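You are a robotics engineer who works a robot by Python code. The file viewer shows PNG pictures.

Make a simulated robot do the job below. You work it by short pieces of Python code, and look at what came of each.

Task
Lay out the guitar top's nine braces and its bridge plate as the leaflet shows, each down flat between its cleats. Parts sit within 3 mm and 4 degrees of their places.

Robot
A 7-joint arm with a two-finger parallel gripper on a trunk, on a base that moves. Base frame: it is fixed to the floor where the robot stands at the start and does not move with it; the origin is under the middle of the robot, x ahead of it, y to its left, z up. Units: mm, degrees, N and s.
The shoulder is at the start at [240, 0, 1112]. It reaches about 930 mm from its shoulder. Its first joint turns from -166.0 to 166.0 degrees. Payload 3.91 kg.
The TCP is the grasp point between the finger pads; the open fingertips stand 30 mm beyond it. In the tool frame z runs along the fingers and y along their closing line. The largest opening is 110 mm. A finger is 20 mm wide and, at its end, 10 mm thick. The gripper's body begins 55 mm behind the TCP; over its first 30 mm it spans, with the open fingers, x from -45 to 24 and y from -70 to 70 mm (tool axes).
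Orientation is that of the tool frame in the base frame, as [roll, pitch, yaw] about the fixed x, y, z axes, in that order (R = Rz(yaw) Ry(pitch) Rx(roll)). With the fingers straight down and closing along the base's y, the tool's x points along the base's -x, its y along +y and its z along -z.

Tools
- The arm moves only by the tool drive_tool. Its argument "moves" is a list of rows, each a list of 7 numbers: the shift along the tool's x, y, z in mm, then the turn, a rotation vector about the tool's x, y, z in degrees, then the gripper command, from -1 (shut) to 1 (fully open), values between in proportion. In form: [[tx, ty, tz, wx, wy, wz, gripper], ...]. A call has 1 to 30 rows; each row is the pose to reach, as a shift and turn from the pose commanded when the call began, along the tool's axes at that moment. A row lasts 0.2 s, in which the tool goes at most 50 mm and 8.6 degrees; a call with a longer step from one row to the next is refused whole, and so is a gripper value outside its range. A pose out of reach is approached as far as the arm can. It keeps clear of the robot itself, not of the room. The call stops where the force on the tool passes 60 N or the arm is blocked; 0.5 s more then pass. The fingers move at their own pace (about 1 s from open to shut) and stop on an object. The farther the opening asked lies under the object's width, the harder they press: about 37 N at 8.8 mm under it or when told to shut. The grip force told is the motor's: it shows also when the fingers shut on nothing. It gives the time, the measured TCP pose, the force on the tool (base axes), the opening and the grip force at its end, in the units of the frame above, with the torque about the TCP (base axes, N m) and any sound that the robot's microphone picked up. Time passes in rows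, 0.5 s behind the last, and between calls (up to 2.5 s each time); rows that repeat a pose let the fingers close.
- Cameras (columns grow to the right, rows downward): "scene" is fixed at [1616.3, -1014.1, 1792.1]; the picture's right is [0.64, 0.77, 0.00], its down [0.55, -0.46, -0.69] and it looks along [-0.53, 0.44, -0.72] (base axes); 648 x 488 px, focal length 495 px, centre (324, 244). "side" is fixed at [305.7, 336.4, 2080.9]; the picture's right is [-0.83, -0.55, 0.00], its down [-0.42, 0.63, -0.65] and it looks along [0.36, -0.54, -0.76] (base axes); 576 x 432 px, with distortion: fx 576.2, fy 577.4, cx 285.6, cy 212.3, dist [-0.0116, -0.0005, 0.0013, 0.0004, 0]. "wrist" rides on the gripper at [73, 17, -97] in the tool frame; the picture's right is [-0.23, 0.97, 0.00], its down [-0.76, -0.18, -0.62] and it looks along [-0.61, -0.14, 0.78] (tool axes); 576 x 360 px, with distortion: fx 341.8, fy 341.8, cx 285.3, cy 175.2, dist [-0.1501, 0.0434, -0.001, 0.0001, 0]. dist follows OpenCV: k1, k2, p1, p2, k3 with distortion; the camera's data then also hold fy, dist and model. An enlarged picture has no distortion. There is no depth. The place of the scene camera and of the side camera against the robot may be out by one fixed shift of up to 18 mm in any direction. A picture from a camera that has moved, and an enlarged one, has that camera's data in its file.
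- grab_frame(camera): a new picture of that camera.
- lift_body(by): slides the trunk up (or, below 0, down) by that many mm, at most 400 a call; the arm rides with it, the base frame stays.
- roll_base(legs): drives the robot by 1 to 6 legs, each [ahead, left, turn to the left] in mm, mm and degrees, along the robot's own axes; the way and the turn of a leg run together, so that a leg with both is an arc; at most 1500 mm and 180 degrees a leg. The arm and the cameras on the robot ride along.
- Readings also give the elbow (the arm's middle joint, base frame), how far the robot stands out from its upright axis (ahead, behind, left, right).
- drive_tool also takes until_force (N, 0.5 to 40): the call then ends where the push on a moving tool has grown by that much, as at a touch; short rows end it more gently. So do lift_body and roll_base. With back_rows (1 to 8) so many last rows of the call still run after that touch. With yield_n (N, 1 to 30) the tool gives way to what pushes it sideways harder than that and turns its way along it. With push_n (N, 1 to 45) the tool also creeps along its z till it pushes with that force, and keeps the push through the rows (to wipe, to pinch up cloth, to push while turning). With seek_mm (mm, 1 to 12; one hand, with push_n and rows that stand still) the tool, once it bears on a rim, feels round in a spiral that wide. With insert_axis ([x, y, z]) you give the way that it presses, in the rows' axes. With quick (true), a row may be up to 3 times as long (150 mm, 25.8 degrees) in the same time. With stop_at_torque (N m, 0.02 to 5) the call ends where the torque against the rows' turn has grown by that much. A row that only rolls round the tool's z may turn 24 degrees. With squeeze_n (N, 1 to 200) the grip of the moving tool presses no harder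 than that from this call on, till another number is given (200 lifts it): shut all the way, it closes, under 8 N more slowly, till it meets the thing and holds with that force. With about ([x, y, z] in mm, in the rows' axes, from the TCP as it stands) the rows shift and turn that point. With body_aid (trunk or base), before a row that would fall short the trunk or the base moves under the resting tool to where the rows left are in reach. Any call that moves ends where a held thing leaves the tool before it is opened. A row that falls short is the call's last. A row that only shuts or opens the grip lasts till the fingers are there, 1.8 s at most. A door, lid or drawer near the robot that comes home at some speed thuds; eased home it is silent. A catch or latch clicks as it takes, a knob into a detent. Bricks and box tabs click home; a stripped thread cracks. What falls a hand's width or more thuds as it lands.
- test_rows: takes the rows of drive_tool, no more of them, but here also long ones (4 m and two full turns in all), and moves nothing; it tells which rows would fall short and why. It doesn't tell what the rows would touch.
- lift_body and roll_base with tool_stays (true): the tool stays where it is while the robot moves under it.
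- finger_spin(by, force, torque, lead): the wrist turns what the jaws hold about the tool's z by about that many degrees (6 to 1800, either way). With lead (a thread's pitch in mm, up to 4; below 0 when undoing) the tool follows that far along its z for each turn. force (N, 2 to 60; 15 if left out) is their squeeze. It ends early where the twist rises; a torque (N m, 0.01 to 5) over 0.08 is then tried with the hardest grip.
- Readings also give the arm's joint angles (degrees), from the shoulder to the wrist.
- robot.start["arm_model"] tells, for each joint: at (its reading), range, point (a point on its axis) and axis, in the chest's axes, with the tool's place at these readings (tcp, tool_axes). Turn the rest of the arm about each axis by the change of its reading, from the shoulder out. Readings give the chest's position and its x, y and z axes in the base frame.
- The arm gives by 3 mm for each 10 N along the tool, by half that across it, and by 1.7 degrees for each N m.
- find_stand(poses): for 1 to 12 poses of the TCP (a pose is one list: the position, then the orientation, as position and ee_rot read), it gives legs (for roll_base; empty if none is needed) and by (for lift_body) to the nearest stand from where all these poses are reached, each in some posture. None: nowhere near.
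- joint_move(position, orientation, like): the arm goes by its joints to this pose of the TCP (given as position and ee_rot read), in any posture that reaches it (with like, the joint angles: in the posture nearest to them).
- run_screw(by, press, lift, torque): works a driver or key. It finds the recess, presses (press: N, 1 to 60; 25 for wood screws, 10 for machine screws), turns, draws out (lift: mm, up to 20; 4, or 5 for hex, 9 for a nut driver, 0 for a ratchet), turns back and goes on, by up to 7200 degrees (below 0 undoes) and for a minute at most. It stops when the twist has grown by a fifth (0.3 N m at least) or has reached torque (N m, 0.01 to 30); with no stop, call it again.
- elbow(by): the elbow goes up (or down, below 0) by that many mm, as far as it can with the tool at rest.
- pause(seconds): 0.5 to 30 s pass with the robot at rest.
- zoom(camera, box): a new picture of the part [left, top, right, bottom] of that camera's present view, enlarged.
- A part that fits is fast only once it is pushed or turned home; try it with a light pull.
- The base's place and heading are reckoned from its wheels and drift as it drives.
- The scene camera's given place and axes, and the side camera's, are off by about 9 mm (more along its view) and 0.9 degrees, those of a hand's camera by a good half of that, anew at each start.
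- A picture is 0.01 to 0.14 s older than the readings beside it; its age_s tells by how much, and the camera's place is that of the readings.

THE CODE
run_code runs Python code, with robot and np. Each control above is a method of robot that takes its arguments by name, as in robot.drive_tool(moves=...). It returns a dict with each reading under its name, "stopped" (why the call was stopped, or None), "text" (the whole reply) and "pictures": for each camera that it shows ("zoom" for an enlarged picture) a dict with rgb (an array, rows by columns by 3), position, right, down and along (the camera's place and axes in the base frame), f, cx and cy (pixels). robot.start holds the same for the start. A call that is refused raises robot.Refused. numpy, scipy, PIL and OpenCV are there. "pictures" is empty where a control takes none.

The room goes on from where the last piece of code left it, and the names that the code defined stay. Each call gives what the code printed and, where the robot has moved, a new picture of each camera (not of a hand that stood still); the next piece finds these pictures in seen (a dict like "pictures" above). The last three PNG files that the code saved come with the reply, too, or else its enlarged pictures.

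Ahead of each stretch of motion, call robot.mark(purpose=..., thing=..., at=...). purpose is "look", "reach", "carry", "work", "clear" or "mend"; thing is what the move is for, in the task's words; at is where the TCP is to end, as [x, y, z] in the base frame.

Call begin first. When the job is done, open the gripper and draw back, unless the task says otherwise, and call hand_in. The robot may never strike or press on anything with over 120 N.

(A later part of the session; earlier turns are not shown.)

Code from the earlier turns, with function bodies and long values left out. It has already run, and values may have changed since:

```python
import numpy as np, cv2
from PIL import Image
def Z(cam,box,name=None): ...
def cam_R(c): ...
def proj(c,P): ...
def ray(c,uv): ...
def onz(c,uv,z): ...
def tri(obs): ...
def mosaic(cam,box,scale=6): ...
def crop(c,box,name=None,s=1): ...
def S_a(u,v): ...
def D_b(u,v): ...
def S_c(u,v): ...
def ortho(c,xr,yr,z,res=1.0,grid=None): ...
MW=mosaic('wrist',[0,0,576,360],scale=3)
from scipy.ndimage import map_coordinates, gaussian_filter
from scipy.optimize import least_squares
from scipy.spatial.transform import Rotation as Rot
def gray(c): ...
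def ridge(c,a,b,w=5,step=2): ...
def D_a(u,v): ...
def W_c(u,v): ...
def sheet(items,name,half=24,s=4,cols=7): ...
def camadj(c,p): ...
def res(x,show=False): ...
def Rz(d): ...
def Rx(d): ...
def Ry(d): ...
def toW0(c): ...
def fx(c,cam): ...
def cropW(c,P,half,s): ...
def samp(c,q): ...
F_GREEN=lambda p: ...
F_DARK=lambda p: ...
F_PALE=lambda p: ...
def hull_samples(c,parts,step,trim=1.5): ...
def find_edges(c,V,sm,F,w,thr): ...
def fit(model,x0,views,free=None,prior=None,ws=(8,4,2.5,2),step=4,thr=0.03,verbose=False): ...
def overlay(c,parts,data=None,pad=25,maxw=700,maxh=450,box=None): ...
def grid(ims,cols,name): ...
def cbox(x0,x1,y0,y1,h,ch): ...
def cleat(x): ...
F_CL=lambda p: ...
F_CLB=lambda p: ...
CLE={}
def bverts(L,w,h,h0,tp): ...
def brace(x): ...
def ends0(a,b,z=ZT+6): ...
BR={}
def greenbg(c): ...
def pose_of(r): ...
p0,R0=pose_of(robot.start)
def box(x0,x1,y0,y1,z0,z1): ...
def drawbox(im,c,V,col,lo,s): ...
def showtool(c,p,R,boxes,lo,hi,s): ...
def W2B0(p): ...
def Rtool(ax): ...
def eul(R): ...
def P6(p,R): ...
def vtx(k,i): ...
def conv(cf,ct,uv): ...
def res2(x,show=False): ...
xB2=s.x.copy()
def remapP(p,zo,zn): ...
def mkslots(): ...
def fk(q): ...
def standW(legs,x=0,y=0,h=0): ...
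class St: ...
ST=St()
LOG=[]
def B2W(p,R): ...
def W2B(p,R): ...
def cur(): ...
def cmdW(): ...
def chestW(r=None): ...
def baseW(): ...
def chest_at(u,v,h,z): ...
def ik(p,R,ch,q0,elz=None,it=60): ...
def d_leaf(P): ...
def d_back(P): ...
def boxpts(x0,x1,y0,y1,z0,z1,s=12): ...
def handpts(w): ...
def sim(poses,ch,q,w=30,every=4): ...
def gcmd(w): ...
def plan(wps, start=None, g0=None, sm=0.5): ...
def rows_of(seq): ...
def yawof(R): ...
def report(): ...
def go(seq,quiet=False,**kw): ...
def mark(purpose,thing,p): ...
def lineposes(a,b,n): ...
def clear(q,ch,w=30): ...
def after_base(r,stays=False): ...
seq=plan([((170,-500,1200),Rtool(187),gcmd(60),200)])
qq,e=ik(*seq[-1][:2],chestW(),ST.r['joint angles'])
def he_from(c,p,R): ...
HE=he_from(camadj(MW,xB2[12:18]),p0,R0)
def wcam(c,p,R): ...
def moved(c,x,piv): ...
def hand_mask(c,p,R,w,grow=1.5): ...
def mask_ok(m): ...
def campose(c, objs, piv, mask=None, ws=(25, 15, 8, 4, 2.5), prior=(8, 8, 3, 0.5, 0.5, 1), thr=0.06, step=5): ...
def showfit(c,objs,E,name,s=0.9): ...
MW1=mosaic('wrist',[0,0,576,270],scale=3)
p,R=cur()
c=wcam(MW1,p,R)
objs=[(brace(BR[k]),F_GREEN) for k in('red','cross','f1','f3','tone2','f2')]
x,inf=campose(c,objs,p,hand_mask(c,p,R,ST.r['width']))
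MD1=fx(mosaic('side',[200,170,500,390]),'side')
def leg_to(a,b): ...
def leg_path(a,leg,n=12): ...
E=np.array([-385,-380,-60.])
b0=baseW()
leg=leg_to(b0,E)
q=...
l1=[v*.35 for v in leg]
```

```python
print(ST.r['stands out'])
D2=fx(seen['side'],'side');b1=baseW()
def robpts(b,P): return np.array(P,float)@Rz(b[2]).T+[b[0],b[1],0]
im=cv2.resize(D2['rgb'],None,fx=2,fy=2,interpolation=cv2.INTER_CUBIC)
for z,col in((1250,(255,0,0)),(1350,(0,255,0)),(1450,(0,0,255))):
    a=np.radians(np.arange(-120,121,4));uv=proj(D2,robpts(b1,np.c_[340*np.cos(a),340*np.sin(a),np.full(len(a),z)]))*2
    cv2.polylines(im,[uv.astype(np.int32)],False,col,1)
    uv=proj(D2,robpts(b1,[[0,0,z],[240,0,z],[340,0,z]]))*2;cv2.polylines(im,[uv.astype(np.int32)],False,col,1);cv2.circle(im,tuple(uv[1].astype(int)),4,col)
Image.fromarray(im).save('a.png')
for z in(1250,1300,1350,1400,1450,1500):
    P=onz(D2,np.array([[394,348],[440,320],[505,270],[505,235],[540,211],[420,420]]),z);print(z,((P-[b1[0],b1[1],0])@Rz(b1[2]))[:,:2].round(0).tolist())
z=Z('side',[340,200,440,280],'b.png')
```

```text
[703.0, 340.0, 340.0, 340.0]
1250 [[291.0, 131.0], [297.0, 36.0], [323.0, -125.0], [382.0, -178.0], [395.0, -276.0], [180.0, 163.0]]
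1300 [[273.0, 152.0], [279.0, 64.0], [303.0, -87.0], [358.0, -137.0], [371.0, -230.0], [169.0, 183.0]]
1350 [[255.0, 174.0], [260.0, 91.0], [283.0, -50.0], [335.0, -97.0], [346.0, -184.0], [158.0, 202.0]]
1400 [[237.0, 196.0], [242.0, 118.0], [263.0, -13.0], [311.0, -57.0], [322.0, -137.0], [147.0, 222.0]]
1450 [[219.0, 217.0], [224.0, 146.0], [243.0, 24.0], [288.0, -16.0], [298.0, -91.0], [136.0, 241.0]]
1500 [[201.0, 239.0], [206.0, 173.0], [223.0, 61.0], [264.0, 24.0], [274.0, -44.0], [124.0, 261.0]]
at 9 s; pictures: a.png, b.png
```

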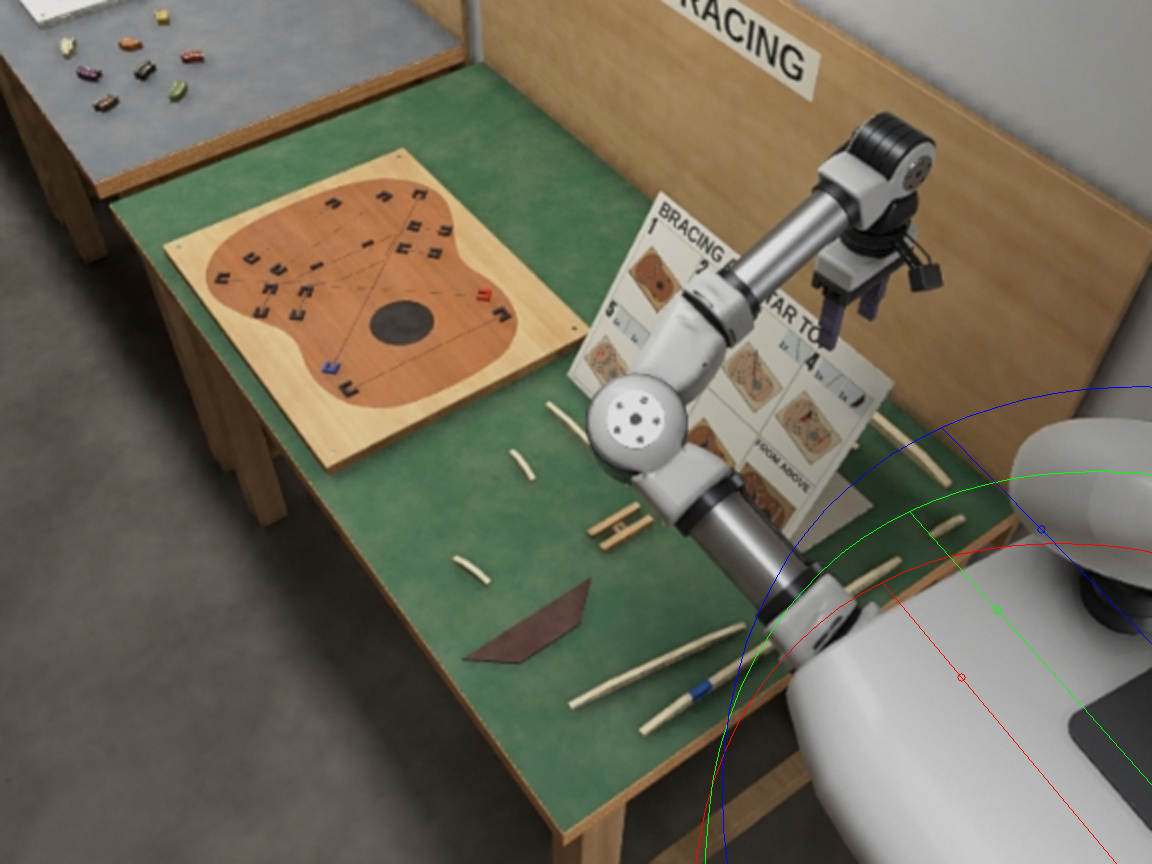

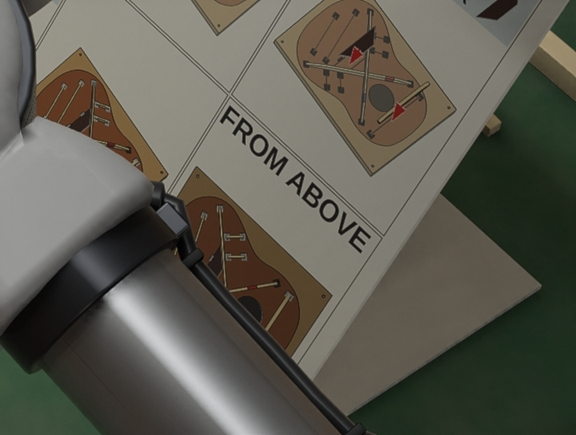

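```python
b1=baseW();top=(np.array([330,-612,1190.]),Rtool(182))
q=sim(lineposes(cmdW(),top,4),chestW(),ST.r['joint angles'],every=2)
for E in(np.array([-385,-380,-60.]),np.array([-375,-380,-50.])):
    leg=leg_to(b1,E);q1=q.copy()
    for b in leg_path(b1,leg,6):
        ch=chest_at(*b,1163);q1,e=ik(*top,ch,q1)
    print('E',E,q1.round(0),round(e,1),clear(q1,ch))
    for ez in(1330,1360,1400):
        q2,e=ik(*top,ch,q1,ez,it=200);print(' elbow',ez,q2.round(0),round(e,1),clear(q2,ch))
        for v in(-622,-640):
            d=(np.array([393,v,894.]),Rtool(180.4));q3=q2.copy();mn=1e9
            for p,R in lineposes(top,d,10): q3,e=ik(p,R,ch,q3);mn=min(mn,clear(q3,ch,60)['hand'][0])
            print('    ',v,q3.round(0),round(e,1),clear(q3,ch,60),mn)
```

```text
[ 210. -534. 1198.] [-17. 104.  68.  87.  76. 112.  92.] 0.0 {'upper': (279, 441), 'fore': (215, 169), 'hand': (42, 139), 'elbow': array([ 135., -209., 1262.])}
[ 290. -586. 1193.] [ -4. 105.  75.  61.  84. 111. 109.] 0.0 {'upper': (225, 386), 'fore': (191, 120), 'hand': (46, 87), 'elbow': array([ 130., -289., 1267.])}
[ 330. -612. 1190.] [  6. 106.  79.  40.  88. 110. 122.] 0.0 {'upper': (177, 324), 'fore': (169, 96), 'hand': (63, 62), 'elbow': array([ 113., -350., 1272.])}
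E [-385. -380.  -60.] [-91. 101.  67.  67.  89. 115. 139.] 0.0 {'upper': (104, 87), 'fore': (110, 97), 'hand': (63, 62), 'elbow': array([  53., -436., 1243.])}
 elbow 1330 [-94. 118.  93.  67.  63.  98. 144.] 0.0 {'upper': (176, 87), 'fore': (186, 97), 'hand': (63, 62), 'elbow': array([  19., -439., 1330.])}
     -622 [-85.  94. 108.  59.  77.  77. 148.] 0.0 {'upper': (31, 87), 'fore': (-21, 64), 'hand': (76, 52), 'elbow': array([  75., -466., 1175.])} 27
     -640 [-83.  94. 108.  58.  77.  77. 147.] 0.0 {'upper': (22, 87), 'fore': (-23, 46), 'hand': (91, 34), 'elbow': array([  79., -477., 1174.])} 34
 elbow 1360 [-93. 124. 103.  67.  54.  93. 147.] 0.0 {'upper': (196, 87), 'fore': (208, 97), 'hand': (63, 62), 'elbow': array([   8., -452., 1358.])}
     -622 [-83.  98. 117.  59.  68.  72. 149.] 0.0 {'upper': (40, 87), 'fore': (-8, 64), 'hand': (76, 52), 'elbow': array([  77., -476., 1199.])} 27
     -640 [-81.  98. 117.  58.  68.  72. 148.] 0.0 {'upper': (33, 87), 'fore': (-7, 46), 'hand': (91, 34), 'elbow': array([  81., -487., 1198.])} 34
 elbow 1400 [-93. 124. 103.  67.  54.  93. 147.] 0.0 {'upper': (196, 87), 'fore': (208, 97), 'hand': (63, 62), 'elbow': array([   8., -452., 1358.])}
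     -622 [-83.  98. 117.  59.  68.  72. 149.] 0.0 {'upper': (40, 87), 'fore': (-8, 64), 'hand': (76, 52), 'elbow': array([  77., -476., 1199.])} 27
     -640 [-81.  98. 117.  58.  68.  72. 148.] 0.0 {'upper': (33, 87), 'fore': (-7, 46), 'hand': (91, 34), 'elbow': array([  81., -487., 1198.])} 34
E [-375. -380.  -50.] [-84. 100.  66.  79.  84. 115. 130.] 0.0 {'upper': (109, 111), 'fore': (130, 97), 'hand': (63, 62), 'elbow': array([  88., -392., 1240.])}
 elbow 1330 [-89. 117.  87.  79.  64.  98. 135.] 0.0 {'upper': (168, 111), 'fore': (199, 97), 'hand': (63, 62), 'elbow': array([  50., -392., 1330.])}
     -622 [-80.  94. 105.  73.  82.  76. 138.] 0.0 {'upper': (62, 111), 'fore': (-26, 64), 'hand': (76, 52), 'elbow': array([ 108., -414., 1178.])} 27
     -640 [-78.  94. 105.  73.  81.  76. 136.] 0.0 {'upper': (52, 111), 'fore': (-21, 46), 'hand': (91, 34), 'elbow': array([ 113., -425., 1178.])} 34
 elbow 1360 [-89. 124.  94.  79.  56.  92. 138.] 0.0 {'upper': (185, 111), 'fore': (219, 97), 'hand': (63, 62), 'elbow': array([  37., -403., 1360.])}
     -622 [-78.  99. 113.  73.  74.  71. 139.] 0.0 {'upper': (67, 111), 'fore': (-13, 64), 'hand': (76, 52), 'elbow': array([ 110., -424., 1206.])} 27
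     -640 [-76.  99. 113.  73.  74.  71. 138.] 0.0 {'upper': (59, 111), 'fore': (-6, 46), 'hand': (91, 34), 'elbow': array([ 115., -435., 1206.])} 34
 elbow 1400 [-89. 124.  95.  79.  56.  92. 138.] 0.0 {'upper': (186, 111), 'fore': (220, 97), 'hand': (63, 62), 'elbow': array([  36., -404., 1362.])}
     -622 [-78.  99. 113.  73.  73.  71. 139.] 0.0 {'upper': (68, 111), 'fore': (-13, 64), 'hand': (76, 52), 'elbow': array([ 110., -425., 1208.])} 27
     -640 [-76.  99. 113.  73.  73.  71. 138.] 0.0 {'upper': (59, 111), 'fore': (-5, 46), 'hand': (91, 34), 'elbow': array([ 115., -436., 1207.])} 34
at 9 s; pictures: none, as the robot has not moved
```

```python
for E in(np.array([-385,-380,-60.]),np.array([-385,-380,-68.])):
    leg=leg_to(b1,E);q1=q.copy()
    for b in leg_path(b1,leg,6):
        ch=chest_at(*b,1163);q1,e=ik(*top,ch,q1)
    print('E',E,q1.round(0),round(e,1),clear(q1,ch))
    for zm in(1060,1030,1000):
        mid=(np.array([385,-630,zm*1.]),Rtool(180.4));q2=q1.copy()
        for p,R in lineposes(top,mid,6): q2,e=ik(p,R,ch,q2)
        c1=clear(q2,ch);q2,e=ik(*mid,ch,q2,1400,it=200);print(' mid',zm,c1['fore'],c1['elbow'],'->',q2.round(0),clear(q2,ch)['elbow'])
        for v in(-622,-640):
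            d=(np.array([393,v,894.]),Rtool(180.4));q3=q2.copy()
            for p,R in lineposes(mid,d,10): q3,e=ik(p,R,ch,q3)
            print('    ',v,q3.round(0),round(e,1),clear(q3,ch,60))
    hov=(np.array([393,-632,940.]),Rtool(180.4));qh,e=ik(*hov,ch,q2,1400,it=200);print(' joint move to',qh.round(0))
    for s_ in np.linspace(0,1,7)[1:]:
        qq=q1+(qh-q1)*s_;t,Rt,_,_=fk(qq);print('    ',(ch[1]@t+ch[0]).round(0),np.degrees((ch[1]@Rt)[:2,2]).round(1),clear(qq,ch,60))
```

```text
E [-385. -380.  -60.] [-91. 101.  67.  67.  89. 115. 139.] 0.0 {'upper': (104, 87), 'fore': (110, 97), 'hand': (63, 62), 'elbow': array([  53., -436., 1243.])}
 mid 1060 (37, 56) [  74. -464. 1183.] -> [-74. 124. 143.  60.  31.  73. 161.] [  45. -533. 1341.]
     -622 [-73. 110. 147.  59.  36.  60. 160.] 0.0 {'upper': (77, 87), 'fore': (25, 64), 'hand': (76, 52), 'elbow': array([  80., -531., 1255.])}
     -640 [-71. 109. 147.  58.  36.  60. 158.] 0.0 {'upper': (76, 87), 'fore': (41, 46), 'hand': (91, 34), 'elbow': array([  82., -541., 1254.])}
 mid 1030 (22, 56) [  73. -460. 1166.] -> [-73. 124. 147.  63.  29.  68. 161.] [  46. -536. 1340.]
     -622 [-73. 110. 147.  59.  36.  60. 160.] 0.0 {'upper': (77, 87), 'fore': (25, 64), 'hand': (76, 52), 'elbow': array([  80., -531., 1255.])}
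     -640 [-71. 109. 147.  58.  36.  60. 158.] 0.0 {'upper': (76, 87), 'fore': (41, 46), 'hand': (91, 34), 'elbow': array([  82., -541., 1254.])}
 mid 1000 (6, 56) [  72. -457. 1151.] -> [-73. 121. 147.  62.  31.  66. 161.] [  56. -535. 1322.]
     -622 [-73. 110. 147.  59.  36.  60. 160.] 0.0 {'upper': (77, 87), 'fore': (25, 64), 'hand': (76, 52), 'elbow': array([  80., -531., 1255.])}
     -640 [-71. 109. 147.  58.  36.  60. 158.] 0.0 {'upper': (76, 87), 'fore': (41, 46), 'hand': (91, 34), 'elbow': array([  82., -541., 1254.])}
 joint move to [-72. 114. 147.  60.  34.  63. 160.]
     [ 337. -655. 1134.] [-3.4 -0.1] {'upper': (95, 87), 'fore': (99, 34), 'hand': (74, 18), 'elbow': array([  61., -456., 1249.])}
     [ 341. -681. 1079.] [-6.2 -0.4] {'upper': (90, 87), 'fore': (92, 6), 'hand': (90, -9), 'elbow': array([  66., -475., 1255.])}
     [ 345. -691. 1029.] [-7.7 -0.8] {'upper': (89, 87), 'fore': (87, -3), 'hand': (98, -19), 'elbow': array([  70., -493., 1261.])}
     [ 354. -686.  987.] [-7.4 -1.2] {'upper': (91, 87), 'fore': (82, 4), 'hand': (99, -12), 'elbow': array([  72., -509., 1267.])}
     [ 369. -665.  956.] [-4.9 -1.1] {'upper': (97, 87), 'fore': (72, 24), 'hand': (91, 9), 'elbow': array([  73., -523., 1275.])}
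     [ 393. -632.  940.] [ 0.1 -0. ] {'upper': (105, 87), 'fore': (49, 54), 'hand': (64, 42), 'elbow': array([  72., -536., 1283.])}
E [-385. -380.  -68.] [-95. 102.  68.  57.  92. 114. 147.] 0.0 {'upper': (100, 72), 'fore': (104, 97), 'hand': (63, 62), 'elbow': array([  31., -471., 1248.])}
 mid 1060 (26, 56) [  53. -508. 1190.] -> [-78. 119. 147.  47.  29.  78. 166.] [  32. -562. 1311.]
     -622 [-79. 104. 147.  45.  35.  66. 165.] 0.0 {'upper': (53, 72), 'fore': (27, 64), 'hand': (76, 52), 'elbow': array([  59., -556., 1221.])}
     -640 [-77. 104. 147.  45.  35.  66. 164.] 0.0 {'upper': (54, 72), 'fore': (36, 46), 'hand': (91, 34), 'elbow': array([  60., -566., 1220.])}
 mid 1030 (10, 56) [  52. -502. 1173.] -> [-79. 117. 147.  49.  30.  74. 165.] [  36. -558. 1302.]
     -622 [-79. 104. 147.  45.  35.  66. 165.] 0.0 {'upper': (53, 72), 'fore': (27, 64), 'hand': (76, 52), 'elbow': array([  59., -556., 1221.])}
     -640 [-77. 104. 147.  45.  35.  66. 164.] 0.0 {'upper': (54, 72), 'fore': (36, 46), 'hand': (91, 34), 'elbow': array([  60., -566., 1220.])}
 mid 1000 (-5, 56) [  51. -499. 1157.] -> [-79. 115. 147.  50.  31.  72. 164.] [  41. -556. 1290.]
     -622 [-79. 104. 147.  45.  35.  66. 165.] 0.0 {'upper': (53, 72), 'fore': (27, 64), 'hand': (76, 52), 'elbow': array([  59., -556., 1221.])}
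     -640 [-77. 104. 147.  45.  35.  66. 164.] 0.0 {'upper': (54, 72), 'fore': (36, 46), 'hand': (91, 34), 'elbow': array([  60., -566., 1220.])}
 joint move to [-78. 109. 147.  47.  34.  68. 164.]
     [ 339. -648. 1134.] [-3.1 -0.2] {'upper': (90, 72), 'fore': (91, 41), 'hand': (67, 26), 'elbow': array([  38., -490., 1247.])}
     [ 345. -670. 1080.] [-5.6 -0.7] {'upper': (83, 72), 'fore': (82, 18), 'hand': (79, 3), 'elbow': array([  43., -507., 1247.])}
     [ 351. -679. 1031.] [-6.9 -1.1] {'upper': (79, 72), 'fore': (75, 11), 'hand': (86, -5), 'elbow': array([  48., -522., 1246.])}
     [ 359. -674.  989.] [-6.5 -1.4] {'upper': (78, 72), 'fore': (71, 16), 'hand': (88, 0), 'elbow': array([  50., -536., 1247.])}
     [ 373. -658.  958.] [-4.2 -1.1] {'upper': (79, 72), 'fore': (67, 31), 'hand': (85, 16), 'elbow': array([  52., -548., 1248.])}
     [ 392. -632.  940.] [ 0.1 -0. ] {'upper': (82, 72), 'fore': (49, 54), 'hand': (64, 42), 'elbow': array([  53., -560., 1250.])}
at 9 s; pictures: none, as the robot has not moved
```

```python
r=go(plan([(top[0],top[1],None,180)]))
E=np.array([-385,-380,-60.]);leg=leg_to(baseW(),E);print(np.round(leg,1))
if not r['stopped']: after_base(robot.roll_base(legs=[leg],tool_stays=True))
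```

```text
t 10.9 stopped None | W [ 328.8 -612.9 1191. ] yaw -178.08 z-axis [-0.1 -0. ] | err [-1.2 -0.9  1. ] [-0.    0.1  -0.08]
  F [-0.8, -0.4, 0.9] T [-0.04, -0.01, 0.01] w 59.9 gf 0.0 q [5.6, 108.4, 84.2, 40.9, 81.8, 107.6, 121.5] elbowW [ 111. -348. 1282.] chest z 1165.1 base [-450.8 -202.6   -7.8]
  >> joints allow a turn about the tool's z of: [50.0, -290.0]
[ 158.9 -114.5  -52.2]
t 18.8 stopped None | W [ 318.5 -642.3 1192.1] yaw 179.72 z-axis [-0.  -0.2] | err [0. 0. 0.] [0. 0. 0.]
  F [0.3, 0.2, 1.0] T [0.02, -0.02, -0.05] w 59.9 gf 0.0 q [-92.3, 103.9, 72.5, 67.8, 83.0, 111.1, 139.1] elbowW [  42. -446. 1263.] chest z 1166.5 base [-385.2 -380.4  -62.4]
at 19 s; pictures: scene, wrist, side
```

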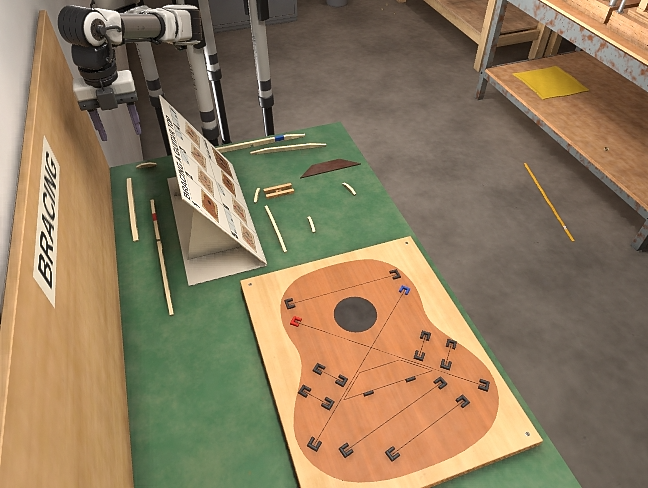

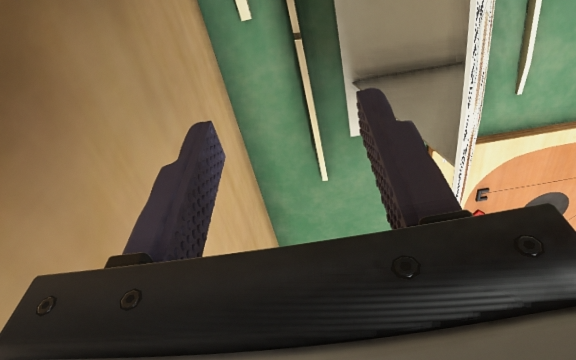

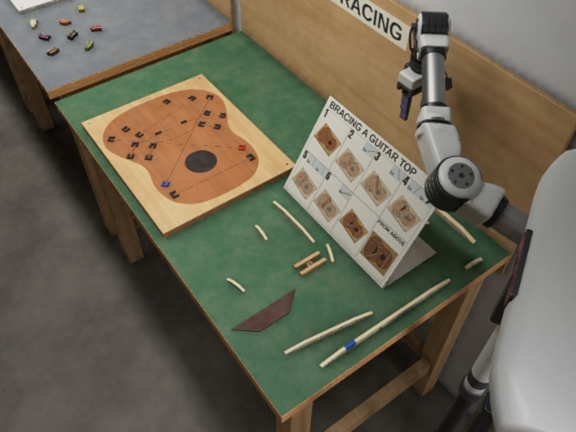

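```python
def cleat_objs(keys=None):
    return [(cleat(CLE[k][e]),F_CL if (k,e)==('red',0) else F_CLB) for k in (keys or CLE) for e in(0,1)]
def locate(objs,ws=(40,25,15,8,4,2.5),name='a.png',apply=True,x0=None,prior=(20,20,3,.4,.4,2),scale=3):
    M=mosaic('wrist',[0,0,576,270],scale=scale);p,R=cur();c=wcam(M,p,R);msk=hand_mask(c,p,R,ST.r['width'])
    if x0 is not None: c=moved(c,np.array(x0,float),p)
    x,inf=campose(c,objs,p,msk,ws=ws,prior=prior);cc=moved(c,x,p)
    Rc=cam_R(cc).T;Rt=Rc@HE[1].T;pt=cc['position']-Rt@HE[0]
    dr=np.degrees(Rot.from_matrix(Rt@R.T).as_rotvec());print('seen-read: dp',(pt-p).round(2),'dr',dr.round(2),'n',inf['n'],'med',round(inf['med'],2))
    if name: showfit(cc,objs,inf['E'],name)
    ST.last=dict(M=M,cam=cc,p=pt,R=Rt,read=pose_of(ST.r),cmd=ST.cmd,q=ST.r['joint angles'])
    if apply: setT(pt,Rt)
    return cc
def setT(pt,Rt,z=False):
    p,R=cur();dy=np.degrees(Rot.from_matrix(Rt@R.T).as_rotvec())[2];ST.R=Rz(dy)@ST.R
    t=pt-ST.R@pose_of(ST.r)[0];ST.t=np.array([t[0],t[1],t[2] if z else ST.t[2]])
objs=[(brace(BR[k]),F_GREEN) for k in('red','cross','tone2')]+cleat_objs(['cross'])
cc=locate(objs,apply=False)
GS=fx(mosaic('scene',[50,50,180,160]),'scene');p,R=ST.last['p'],ST.last['R']
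def toolboxes(w): return [(box(-10,10,w/2,w/2+10,10,30),(0,255,0)),(box(-10,10,-w/2-10,-w/2,10,30),(0,255,0)),(box(-24,24,-55,55,-100,-55),(255,255,0))]
Image.fromarray(showtool(GS,p,R,toolboxes(60),(0,0),(780,660),1.3)).save('b.png')
z=mosaic('side',[350,215,420,290]);crop(z,[0,0,420,450],'c.png',2)
```

```text
seen-read: dp [ -45.37 -511.81   -0.15] dr [-13.56 -40.93  46.01] n 114 med 0.11
at 19 s; pictures: a.png, b.png, c.png
```

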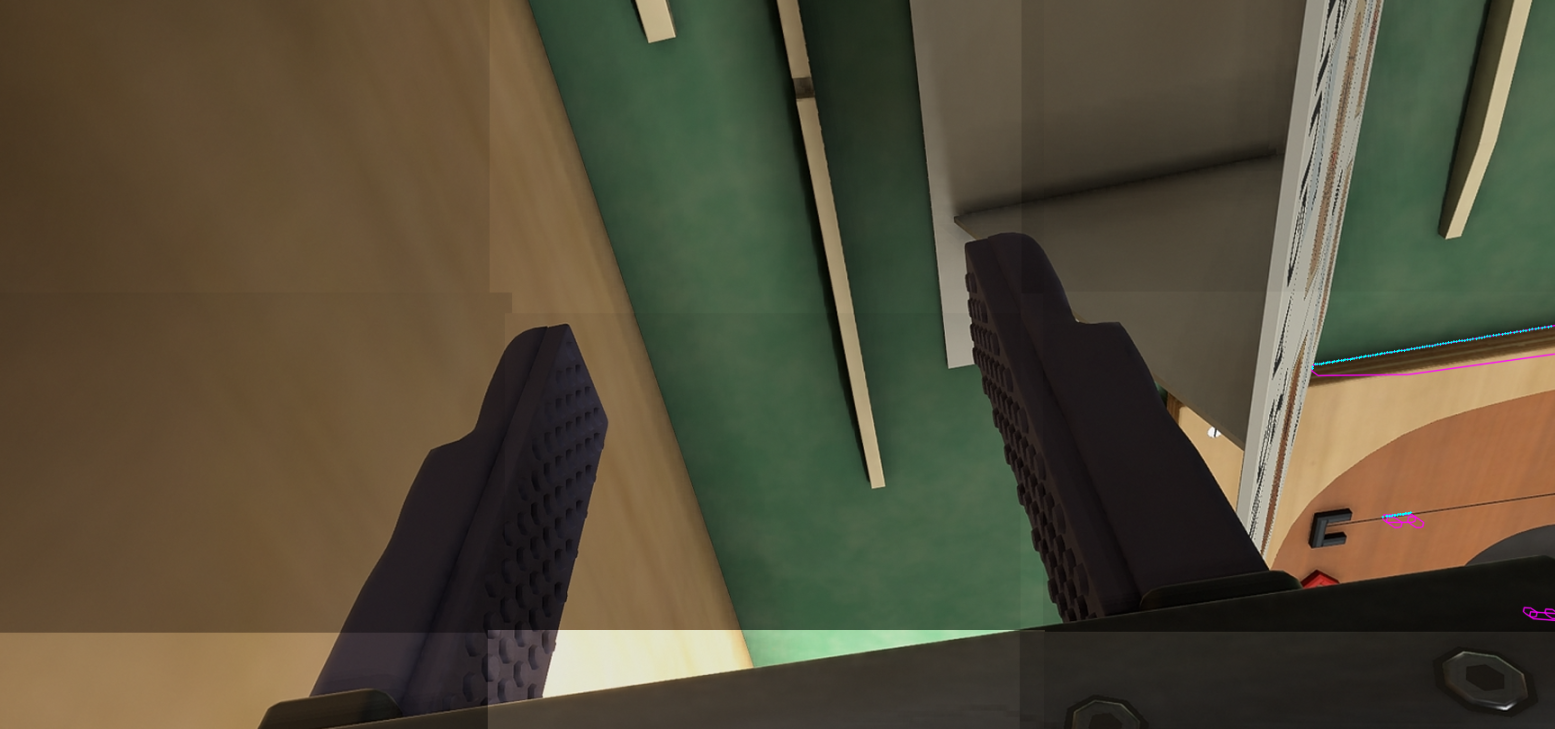

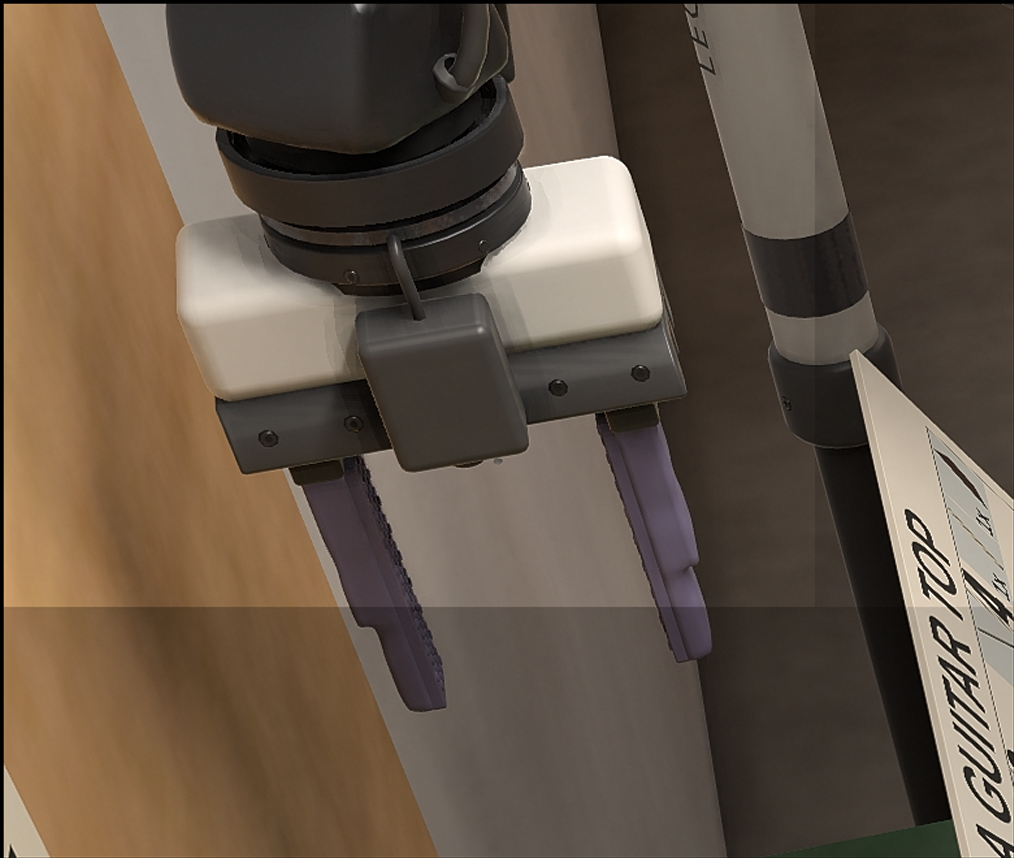

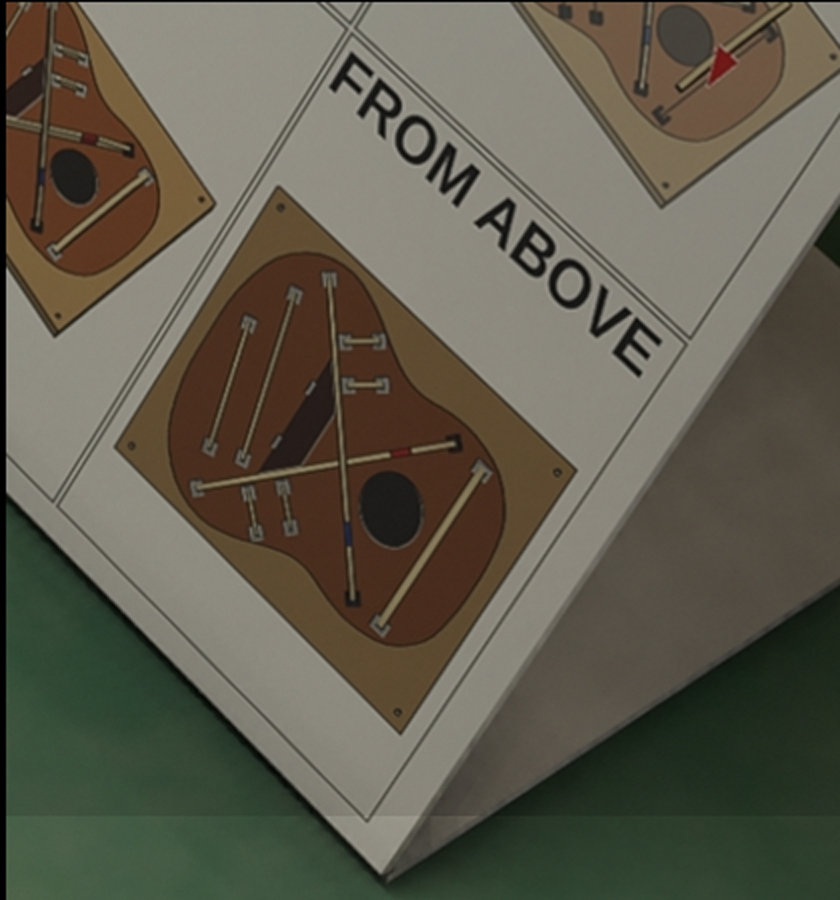

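```python
def campose(c,objs,piv,mask=None,ws=(25,15,8,4,2.5),prior=(8,8,3,.5,.5,1),thr=.06,step=5):
    x=np.zeros(6)
    for w in ws:
        cc=moved(c,x,piv);cc['fl']=c.setdefault('fl',gaussian_filter(c['rgb'].astype(np.float32),(0.6,0.6,0)));Ps=[];Es=[];Ns=[]
        for parts,F in objs:
            V=np.vstack(parts)
            if ((V-cc['position'])@cc['along']).min()<20: continue
            sm=hull_samples(cc,parts,step)
            if len(sm)==0: continue
            P=V[sm[:,0].astype(int)]*(1-sm[:,2:3])+V[sm[:,1].astype(int)]*sm[:,2:3];uv=proj(cc,P)
            ins=(uv>0).all(1)&(uv<c['rgb'].shape[1::-1]).all(1)
            if not ins.any(): continue
            sm=sm[ins];P=P[ins];e,ok=find_edges(cc,V,sm,F,w,thr)
            if mask is not None: ok&=mask_ok(mask)(e,P)
            Ps.append(P[ok]);Es.append(e[ok]);Ns.append(sm[ok,3:5])
        Ps,Es,Ns=map(np.vstack,(Ps,Es,Ns));fs=max(.7,w/4)
        def rr(y):
            r=((proj(moved(c,y,piv),Ps)-Es)*Ns).sum(1);return np.r_[np.sign(r)*np.sqrt(np.log1p((r/fs)**2)),y/np.array(prior)]
        s=least_squares(rr,x,x_scale=np.array(prior,float));x=s.x
    return x,dict(n=len(Ps),med=float(np.median(np.abs(((proj(moved(c,x,piv),Ps)-Es)*Ns).sum(1)))),E=Es)
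def seed(pts,s=0.9):
    p,R=cur();c=wcam(ST.last['M'],p,R);P=np.array([a for a,b in pts]);uv=np.array([b for a,b in pts])/s
    r=least_squares(lambda y:np.r_[(proj(moved(c,y,p),P)-uv).ravel()/2,y/np.array([50,50,2,.3,.3,4])],np.zeros(6));print('seed',r.x.round(2),np.abs(r.fun).max().round(1));return r.x
x0=seed([(vtx('cross',2),(648,42)),(vtx('cross',8),(675,37)),(vtx('red',2),(872,488)),(vtx('red',8),(885,487)),(vtx('tone2',2),(1446,238)),(vtx('tone2',8),(1461,237)),(np.array([582.7,-436.4,880.9]),(1215,432))])
cc=locate(objs,ws=(6,4,2.5),x0=x0,apply=False)
Image.fromarray(showtool(GS,ST.last['p'],ST.last['R'],toolboxes(60),(0,0),(780,660),1.3)).save('b.png')
```

```text
seed [ 0.07 18.45 -0.79 -0.03  0.09  1.17] 0.8
seen-read: dp [ 0.41 17.71 -0.69] dr [0.1  0.15 1.23] n 503 med 0.23
at 19 s; pictures: a.png, b.png
```

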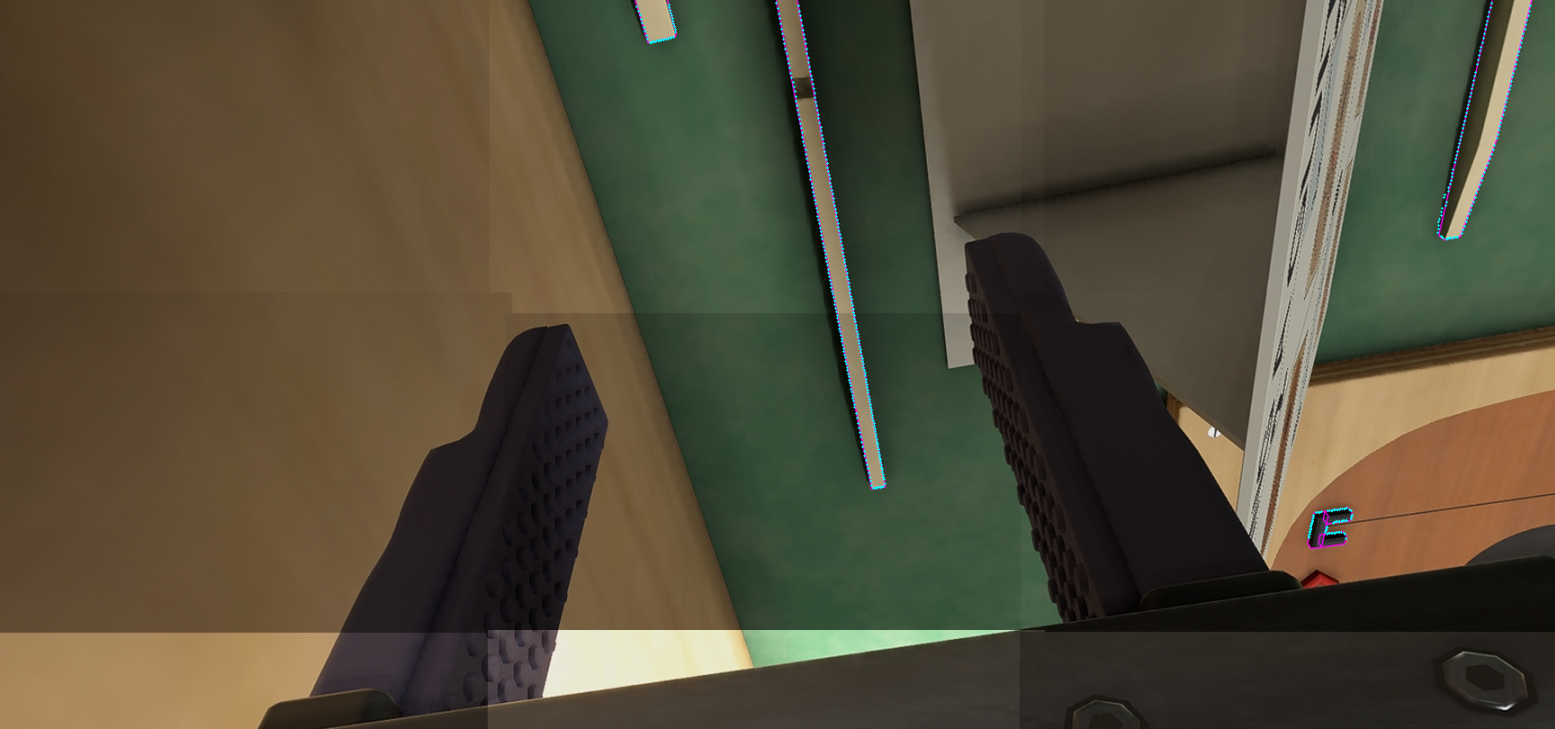

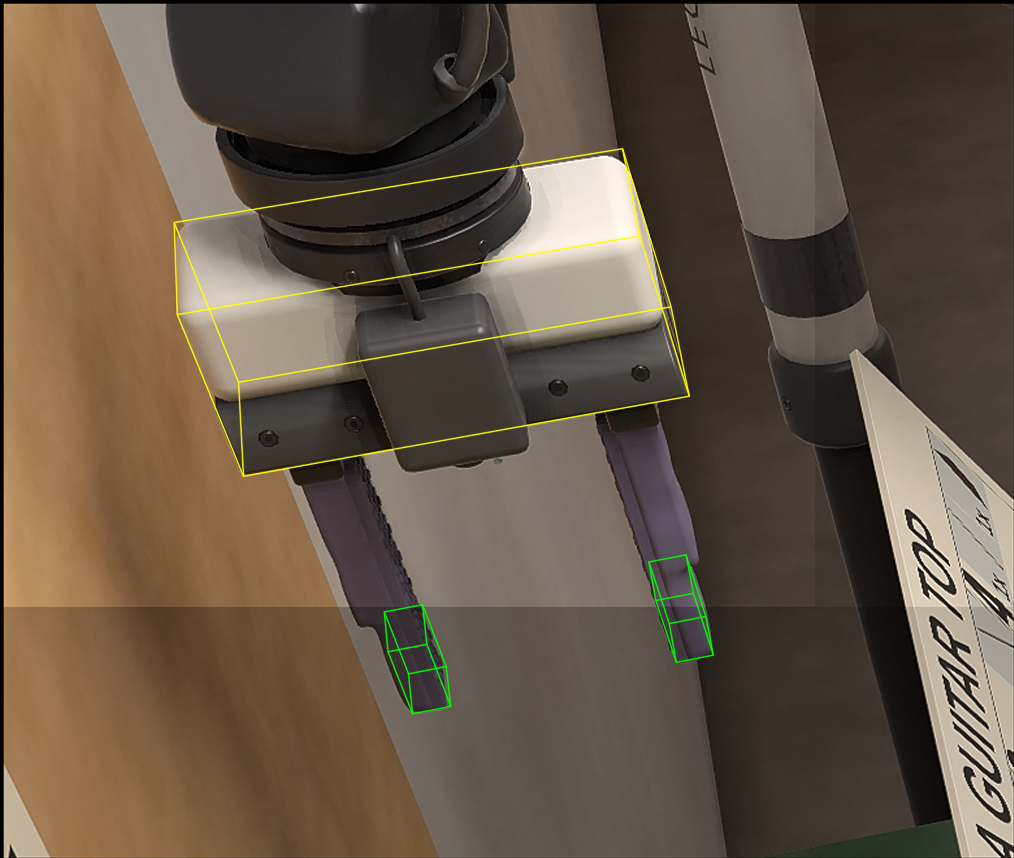

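```python
setT(ST.last['p'],ST.last['R']);print(baseW().round(1),cur()[0].round(1))
mid=(np.array([380,-632,1072.]),Rtool(180.4))
seq=plan([(mid[0],mid[1],gcmd(52),150)])
q2=sim([s[:2] for s in seq],chestW(),ST.r['joint angles'],60,every=2)
q3,e=ik(*mid,chestW(),q2,1400,it=200);print(q3.round(0),clear(q3,chestW()))
mark('reach','red X brace',[393,-636,895])
r=go(seq)
if not r['stopped']:
    r=robot.elbow(by=150);ST.r=r;report()
```

```text
[-390.2 -377.9  -61.1] [ 318.9 -624.6 1192.1]
[ 322. -625. 1186.] [-92. 103.  73.  68.  83. 111. 139.] 0.0 {'upper': (120, 86), 'fore': (124, 84), 'hand': (60, 49), 'elbow': array([  41., -437., 1260.])}
[ 343. -627. 1145.] [-90. 100.  76.  65.  86. 107. 141.] 0.0 {'upper': (99, 86), 'fore': (100, 64), 'hand': (49, 47), 'elbow': array([  50., -445., 1241.])}
[ 369. -631. 1094.] [-88.  97.  79.  61.  89. 103. 145.] 0.0 {'upper': (69, 86), 'fore': (68, 55), 'hand': (48, 44), 'elbow': array([  61., -460., 1217.])}
[ 380. -632. 1072.] [-86.  95.  80.  58.  91. 101. 146.] 0.0 {'upper': (55, 86), 'fore': (55, 54), 'hand': (43, 42), 'elbow': array([  65., -468., 1207.])}
[-74. 124. 144.  58.  31.  74. 161.] {'upper': (169, 86), 'fore': (137, 54), 'hand': (43, 42), 'elbow': array([  37., -538., 1344.])}
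t 20.8 stopped None | W [ 378.3 -631.8 1071.5] yaw -179.45 z-axis [-0.2 -0. ] | err [-1.7  0.2 -0.5] [-0.    0.2   0.15]
  F [0.9, 0.9, -0.3] T [0.0, 0.01, 0.01] w 51.9 gf 0.1 q [-86.4, 98.0, 84.6, 57.7, 85.9, 99.1, 146.5] elbowW [  65. -467. 1223.] chest z 1166.8 base [-390.2 -377.9  -61.1]
  >> joints allow a turn about the tool's z of: [20.0, -320.0]
t 22.1 stopped None | W [ 378.4 -631.8 1071.9] yaw -179.45 z-axis [-0.1 -0.1] | err [-1.6  0.2 -0.1] [-0.1   0.1   0.15]
  F [-0.9, 0.1, -0.3] T [0.02, -0.01, -0.01] w 51.9 gf 0.1 q [-83.9, 113.4, 114.1, 57.9, 57.2, 84.0, 151.4] elbowW [  48. -490. 1296.] chest z 1167.8 base [-390.2 -377.9  -61.1]
  >> out of reach, approached as far as the arm can: row 1
at 22 s; pictures: scene, wrist, side
```

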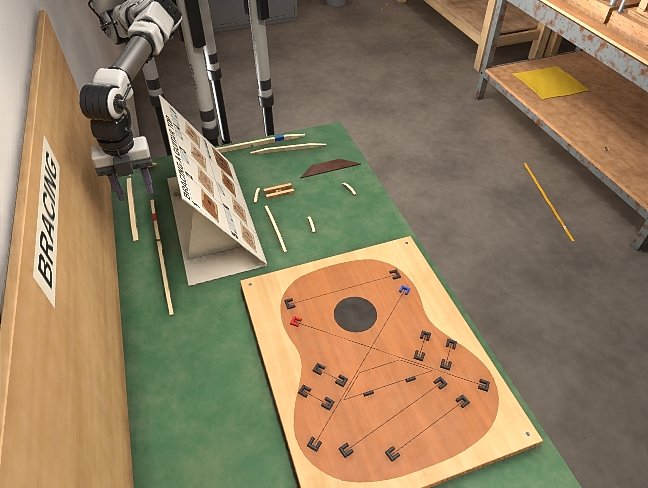

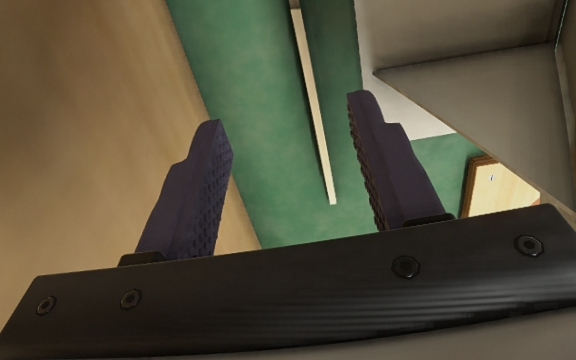

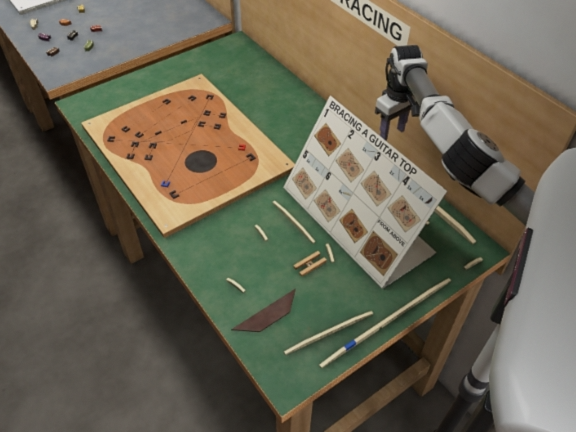

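```python
ch=chestW();qn=np.array(ST.r['joint angles']);print(clear(qn,ch))
d=(np.array([393,-640,895.]),Rtool(180.4))
q2=sim(lineposes(cmdW(),d,8),ch,qn,52,every=1)
for zm in(980,950):
    m=(np.array([392,-640,zm*1.]),Rtool(180.4));q2=qn.copy()
    for p,R in lineposes(cmdW(),m,6): q2,e=ik(p,R,ch,q2)
    for ez in(1250,1270,1290,1310):
        q3,e=ik(*m,ch,q2,ez,it=200);q4=q3.copy()
        for p,R in lineposes(m,d,4): q4,e=ik(p,R,ch,q4)
        print(zm,ez,q3.round(0),'->',q4.round(0),clear(q4,ch,52))
```

```text
{'upper': (130, 86), 'fore': (129, 55), 'hand': (42, 43), 'elbow': array([  47., -487., 1298.])}
[ 382. -633. 1050.] [-83. 112. 115.  58.  58.  82. 151.] 0.0 {'upper': (119, 86), 'fore': (110, 53), 'hand': (44, 41), 'elbow': array([  52., -488., 1287.])}
[ 383. -634. 1028.] [-83. 110. 116.  58.  59.  80. 151.] 0.0 {'upper': (109, 86), 'fore': (93, 52), 'hand': (45, 40), 'elbow': array([  55., -488., 1276.])}
[ 385. -635. 1006.] [-83. 108. 117.  58.  60.  78. 151.] 0.0 {'upper': (98, 86), 'fore': (77, 51), 'hand': (49, 39), 'elbow': array([  59., -489., 1265.])}
[ 386. -636.  984.] [-82. 106. 118.  58.  61.  77. 150.] 0.0 {'upper': (86, 86), 'fore': (62, 50), 'hand': (61, 38), 'elbow': array([  62., -490., 1254.])}
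[ 388. -637.  961.] [-82. 105. 118.  58.  62.  75. 150.] 0.0 {'upper': (74, 86), 'fore': (49, 49), 'hand': (68, 37), 'elbow': array([  66., -492., 1242.])}
[ 390. -638.  939.] [-81. 103. 119.  57.  62.  74. 150.] 0.0 {'upper': (61, 86), 'fore': (32, 48), 'hand': (70, 36), 'elbow': array([  69., -495., 1229.])}
[ 391. -639.  917.] [-80. 101. 120.  56.  63.  72. 151.] 0.0 {'upper': (47, 86), 'fore': (16, 47), 'hand': (79, 35), 'elbow': array([  72., -498., 1216.])}
[ 393. -640.  895.] [-80.  98. 121.  54.  64.  71. 151.] 0.0 {'upper': (32, 86), 'fore': (0, 46), 'hand': (91, 34), 'elbow': array([  75., -502., 1202.])}
980 1250 [-81. 106. 119.  56.  60.  77. 151.] -> [-79.  99. 122.  54.  63.  71. 151.] {'upper': (34, 86), 'fore': (2, 46), 'hand': (91, 34), 'elbow': array([  75., -504., 1204.])}
980 1270 [-78. 110. 129.  56.  50.  73. 154.] -> [-77. 103. 132.  54.  53.  67. 154.] {'upper': (48, 86), 'fore': (18, 46), 'hand': (91, 34), 'elbow': array([  75., -518., 1223.])}
980 1290 [-73. 114. 142.  56.  37.  69. 159.] -> [-72. 106. 144.  54.  39.  62. 158.] {'upper': (66, 86), 'fore': (37, 46), 'hand': (91, 34), 'elbow': array([  76., -541., 1242.])}
980 1310 [-71. 115. 147.  56.  32.  67. 161.] -> [-71. 107. 147.  54.  36.  62. 160.] {'upper': (69, 86), 'fore': (41, 46), 'hand': (91, 34), 'elbow': array([  76., -546., 1246.])}
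950 1250 [-79. 107. 127.  56.  54.  71. 153.] -> [-77. 102. 129.  54.  56.  68. 153.] {'upper': (44, 86), 'fore': (13, 46), 'hand': (91, 34), 'elbow': array([  75., -514., 1218.])}
950 1270 [-74. 111. 139.  56.  42.  67. 157.] -> [-73. 105. 141.  54.  43.  64. 157.] {'upper': (61, 86), 'fore': (31, 46), 'hand': (91, 34), 'elbow': array([  76., -534., 1238.])}
950 1290 [-71. 113. 147.  56.  34.  65. 160.] -> [-71. 107. 147.  54.  36.  62. 160.] {'upper': (69, 86), 'fore': (41, 46), 'hand': (91, 34), 'elbow': array([  76., -546., 1246.])}
950 1310 [-71. 113. 147.  56.  34.  65. 160.] -> [-71. 107. 147.  54.  36.  62. 160.] {'upper': (69, 86), 'fore': (41, 46), 'hand': (91, 34), 'elbow': array([  76., -546., 1246.])}
at 22 s; pictures: none, as the robot has not moved
```

```python
r=go(plan([((392,-638,955),Rtool(180.4),None,120)]))
if not r['stopped']:
    r=robot.elbow(by=50);ST.r=r;report()
ch=chestW();qn=np.array(ST.r['joint angles']);print(clear(qn,ch))
q2=sim(lineposes(cmdW(),d,2),ch,qn,52,every=1)
objs=[(brace(BR[k]),F_GREEN) for k in('red',)]
cc=locate(objs,ws=(10,6,4,2.5),apply=False,prior=(2,2,1,.15,.15,.3))
GS=fx(mosaic('scene',[80,150,200,330]),'scene')
Image.fromarray(showtool(GS,*cur(),toolboxes(52),(0,0),(720,1080),1)).save('b.png')
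```

```text
t 24.2 stopped None | W [ 391.6 -638.6  954.9] yaw -179.45 z-axis [-0.2 -0. ] | err [-0.4 -0.6 -0.1] [-0.    0.2   0.15]
  F [0.0, 0.5, -0.5] T [0.01, -0.02, -0.01] w 51.9 gf 0.0 q [-81.8, 101.5, 114.6, 55.6, 65.9, 77.3, 150.0] elbowW [  67. -491. 1226.] chest z 1167.4 base [-390.2 -377.9  -61.1]
  >> joints allow a turn about the tool's z of: [20.0, -330.0]
t 25.4 stopped None | W [ 391.5 -638.5  954.5] yaw -179.45 z-axis [-0.1 -0. ] | err [-0.5 -0.5 -0.5] [-0.    0.1   0.15]
  F [-0.2, 0.5, -0.2] T [0.01, 0.02, 0.04] w 51.9 gf 0.0 q [-74.2, 111.3, 140.0, 55.7, 40.4, 67.5, 157.6] elbowW [  66. -532. 1275.] chest z 1166.9 base [-390.2 -377.9  -61.1]
{'upper': (97, 86), 'fore': (57, 48), 'hand': (69, 36), 'elbow': array([  66., -532., 1273.])}
[ 392. -639.  925.] [-74. 109. 141.  55.  41.  65. 157.] 0.0 {'upper': (81, 86), 'fore': (45, 47), 'hand': (75, 35), 'elbow': array([  71., -533., 1257.])}
[ 393. -640.  895.] [-73. 106. 142.  54.  42.  63. 157.] 0.0 {'upper': (62, 86), 'fore': (33, 46), 'hand': (91, 34), 'elbow': array([  76., -536., 1239.])}
seen-read: dp [-0.    0.09 -1.5 ] dr [-0.01  0.08  0.03] n 415 med 0.08
at 25 s; pictures: scene, wrist, side, a.png, b.png
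```

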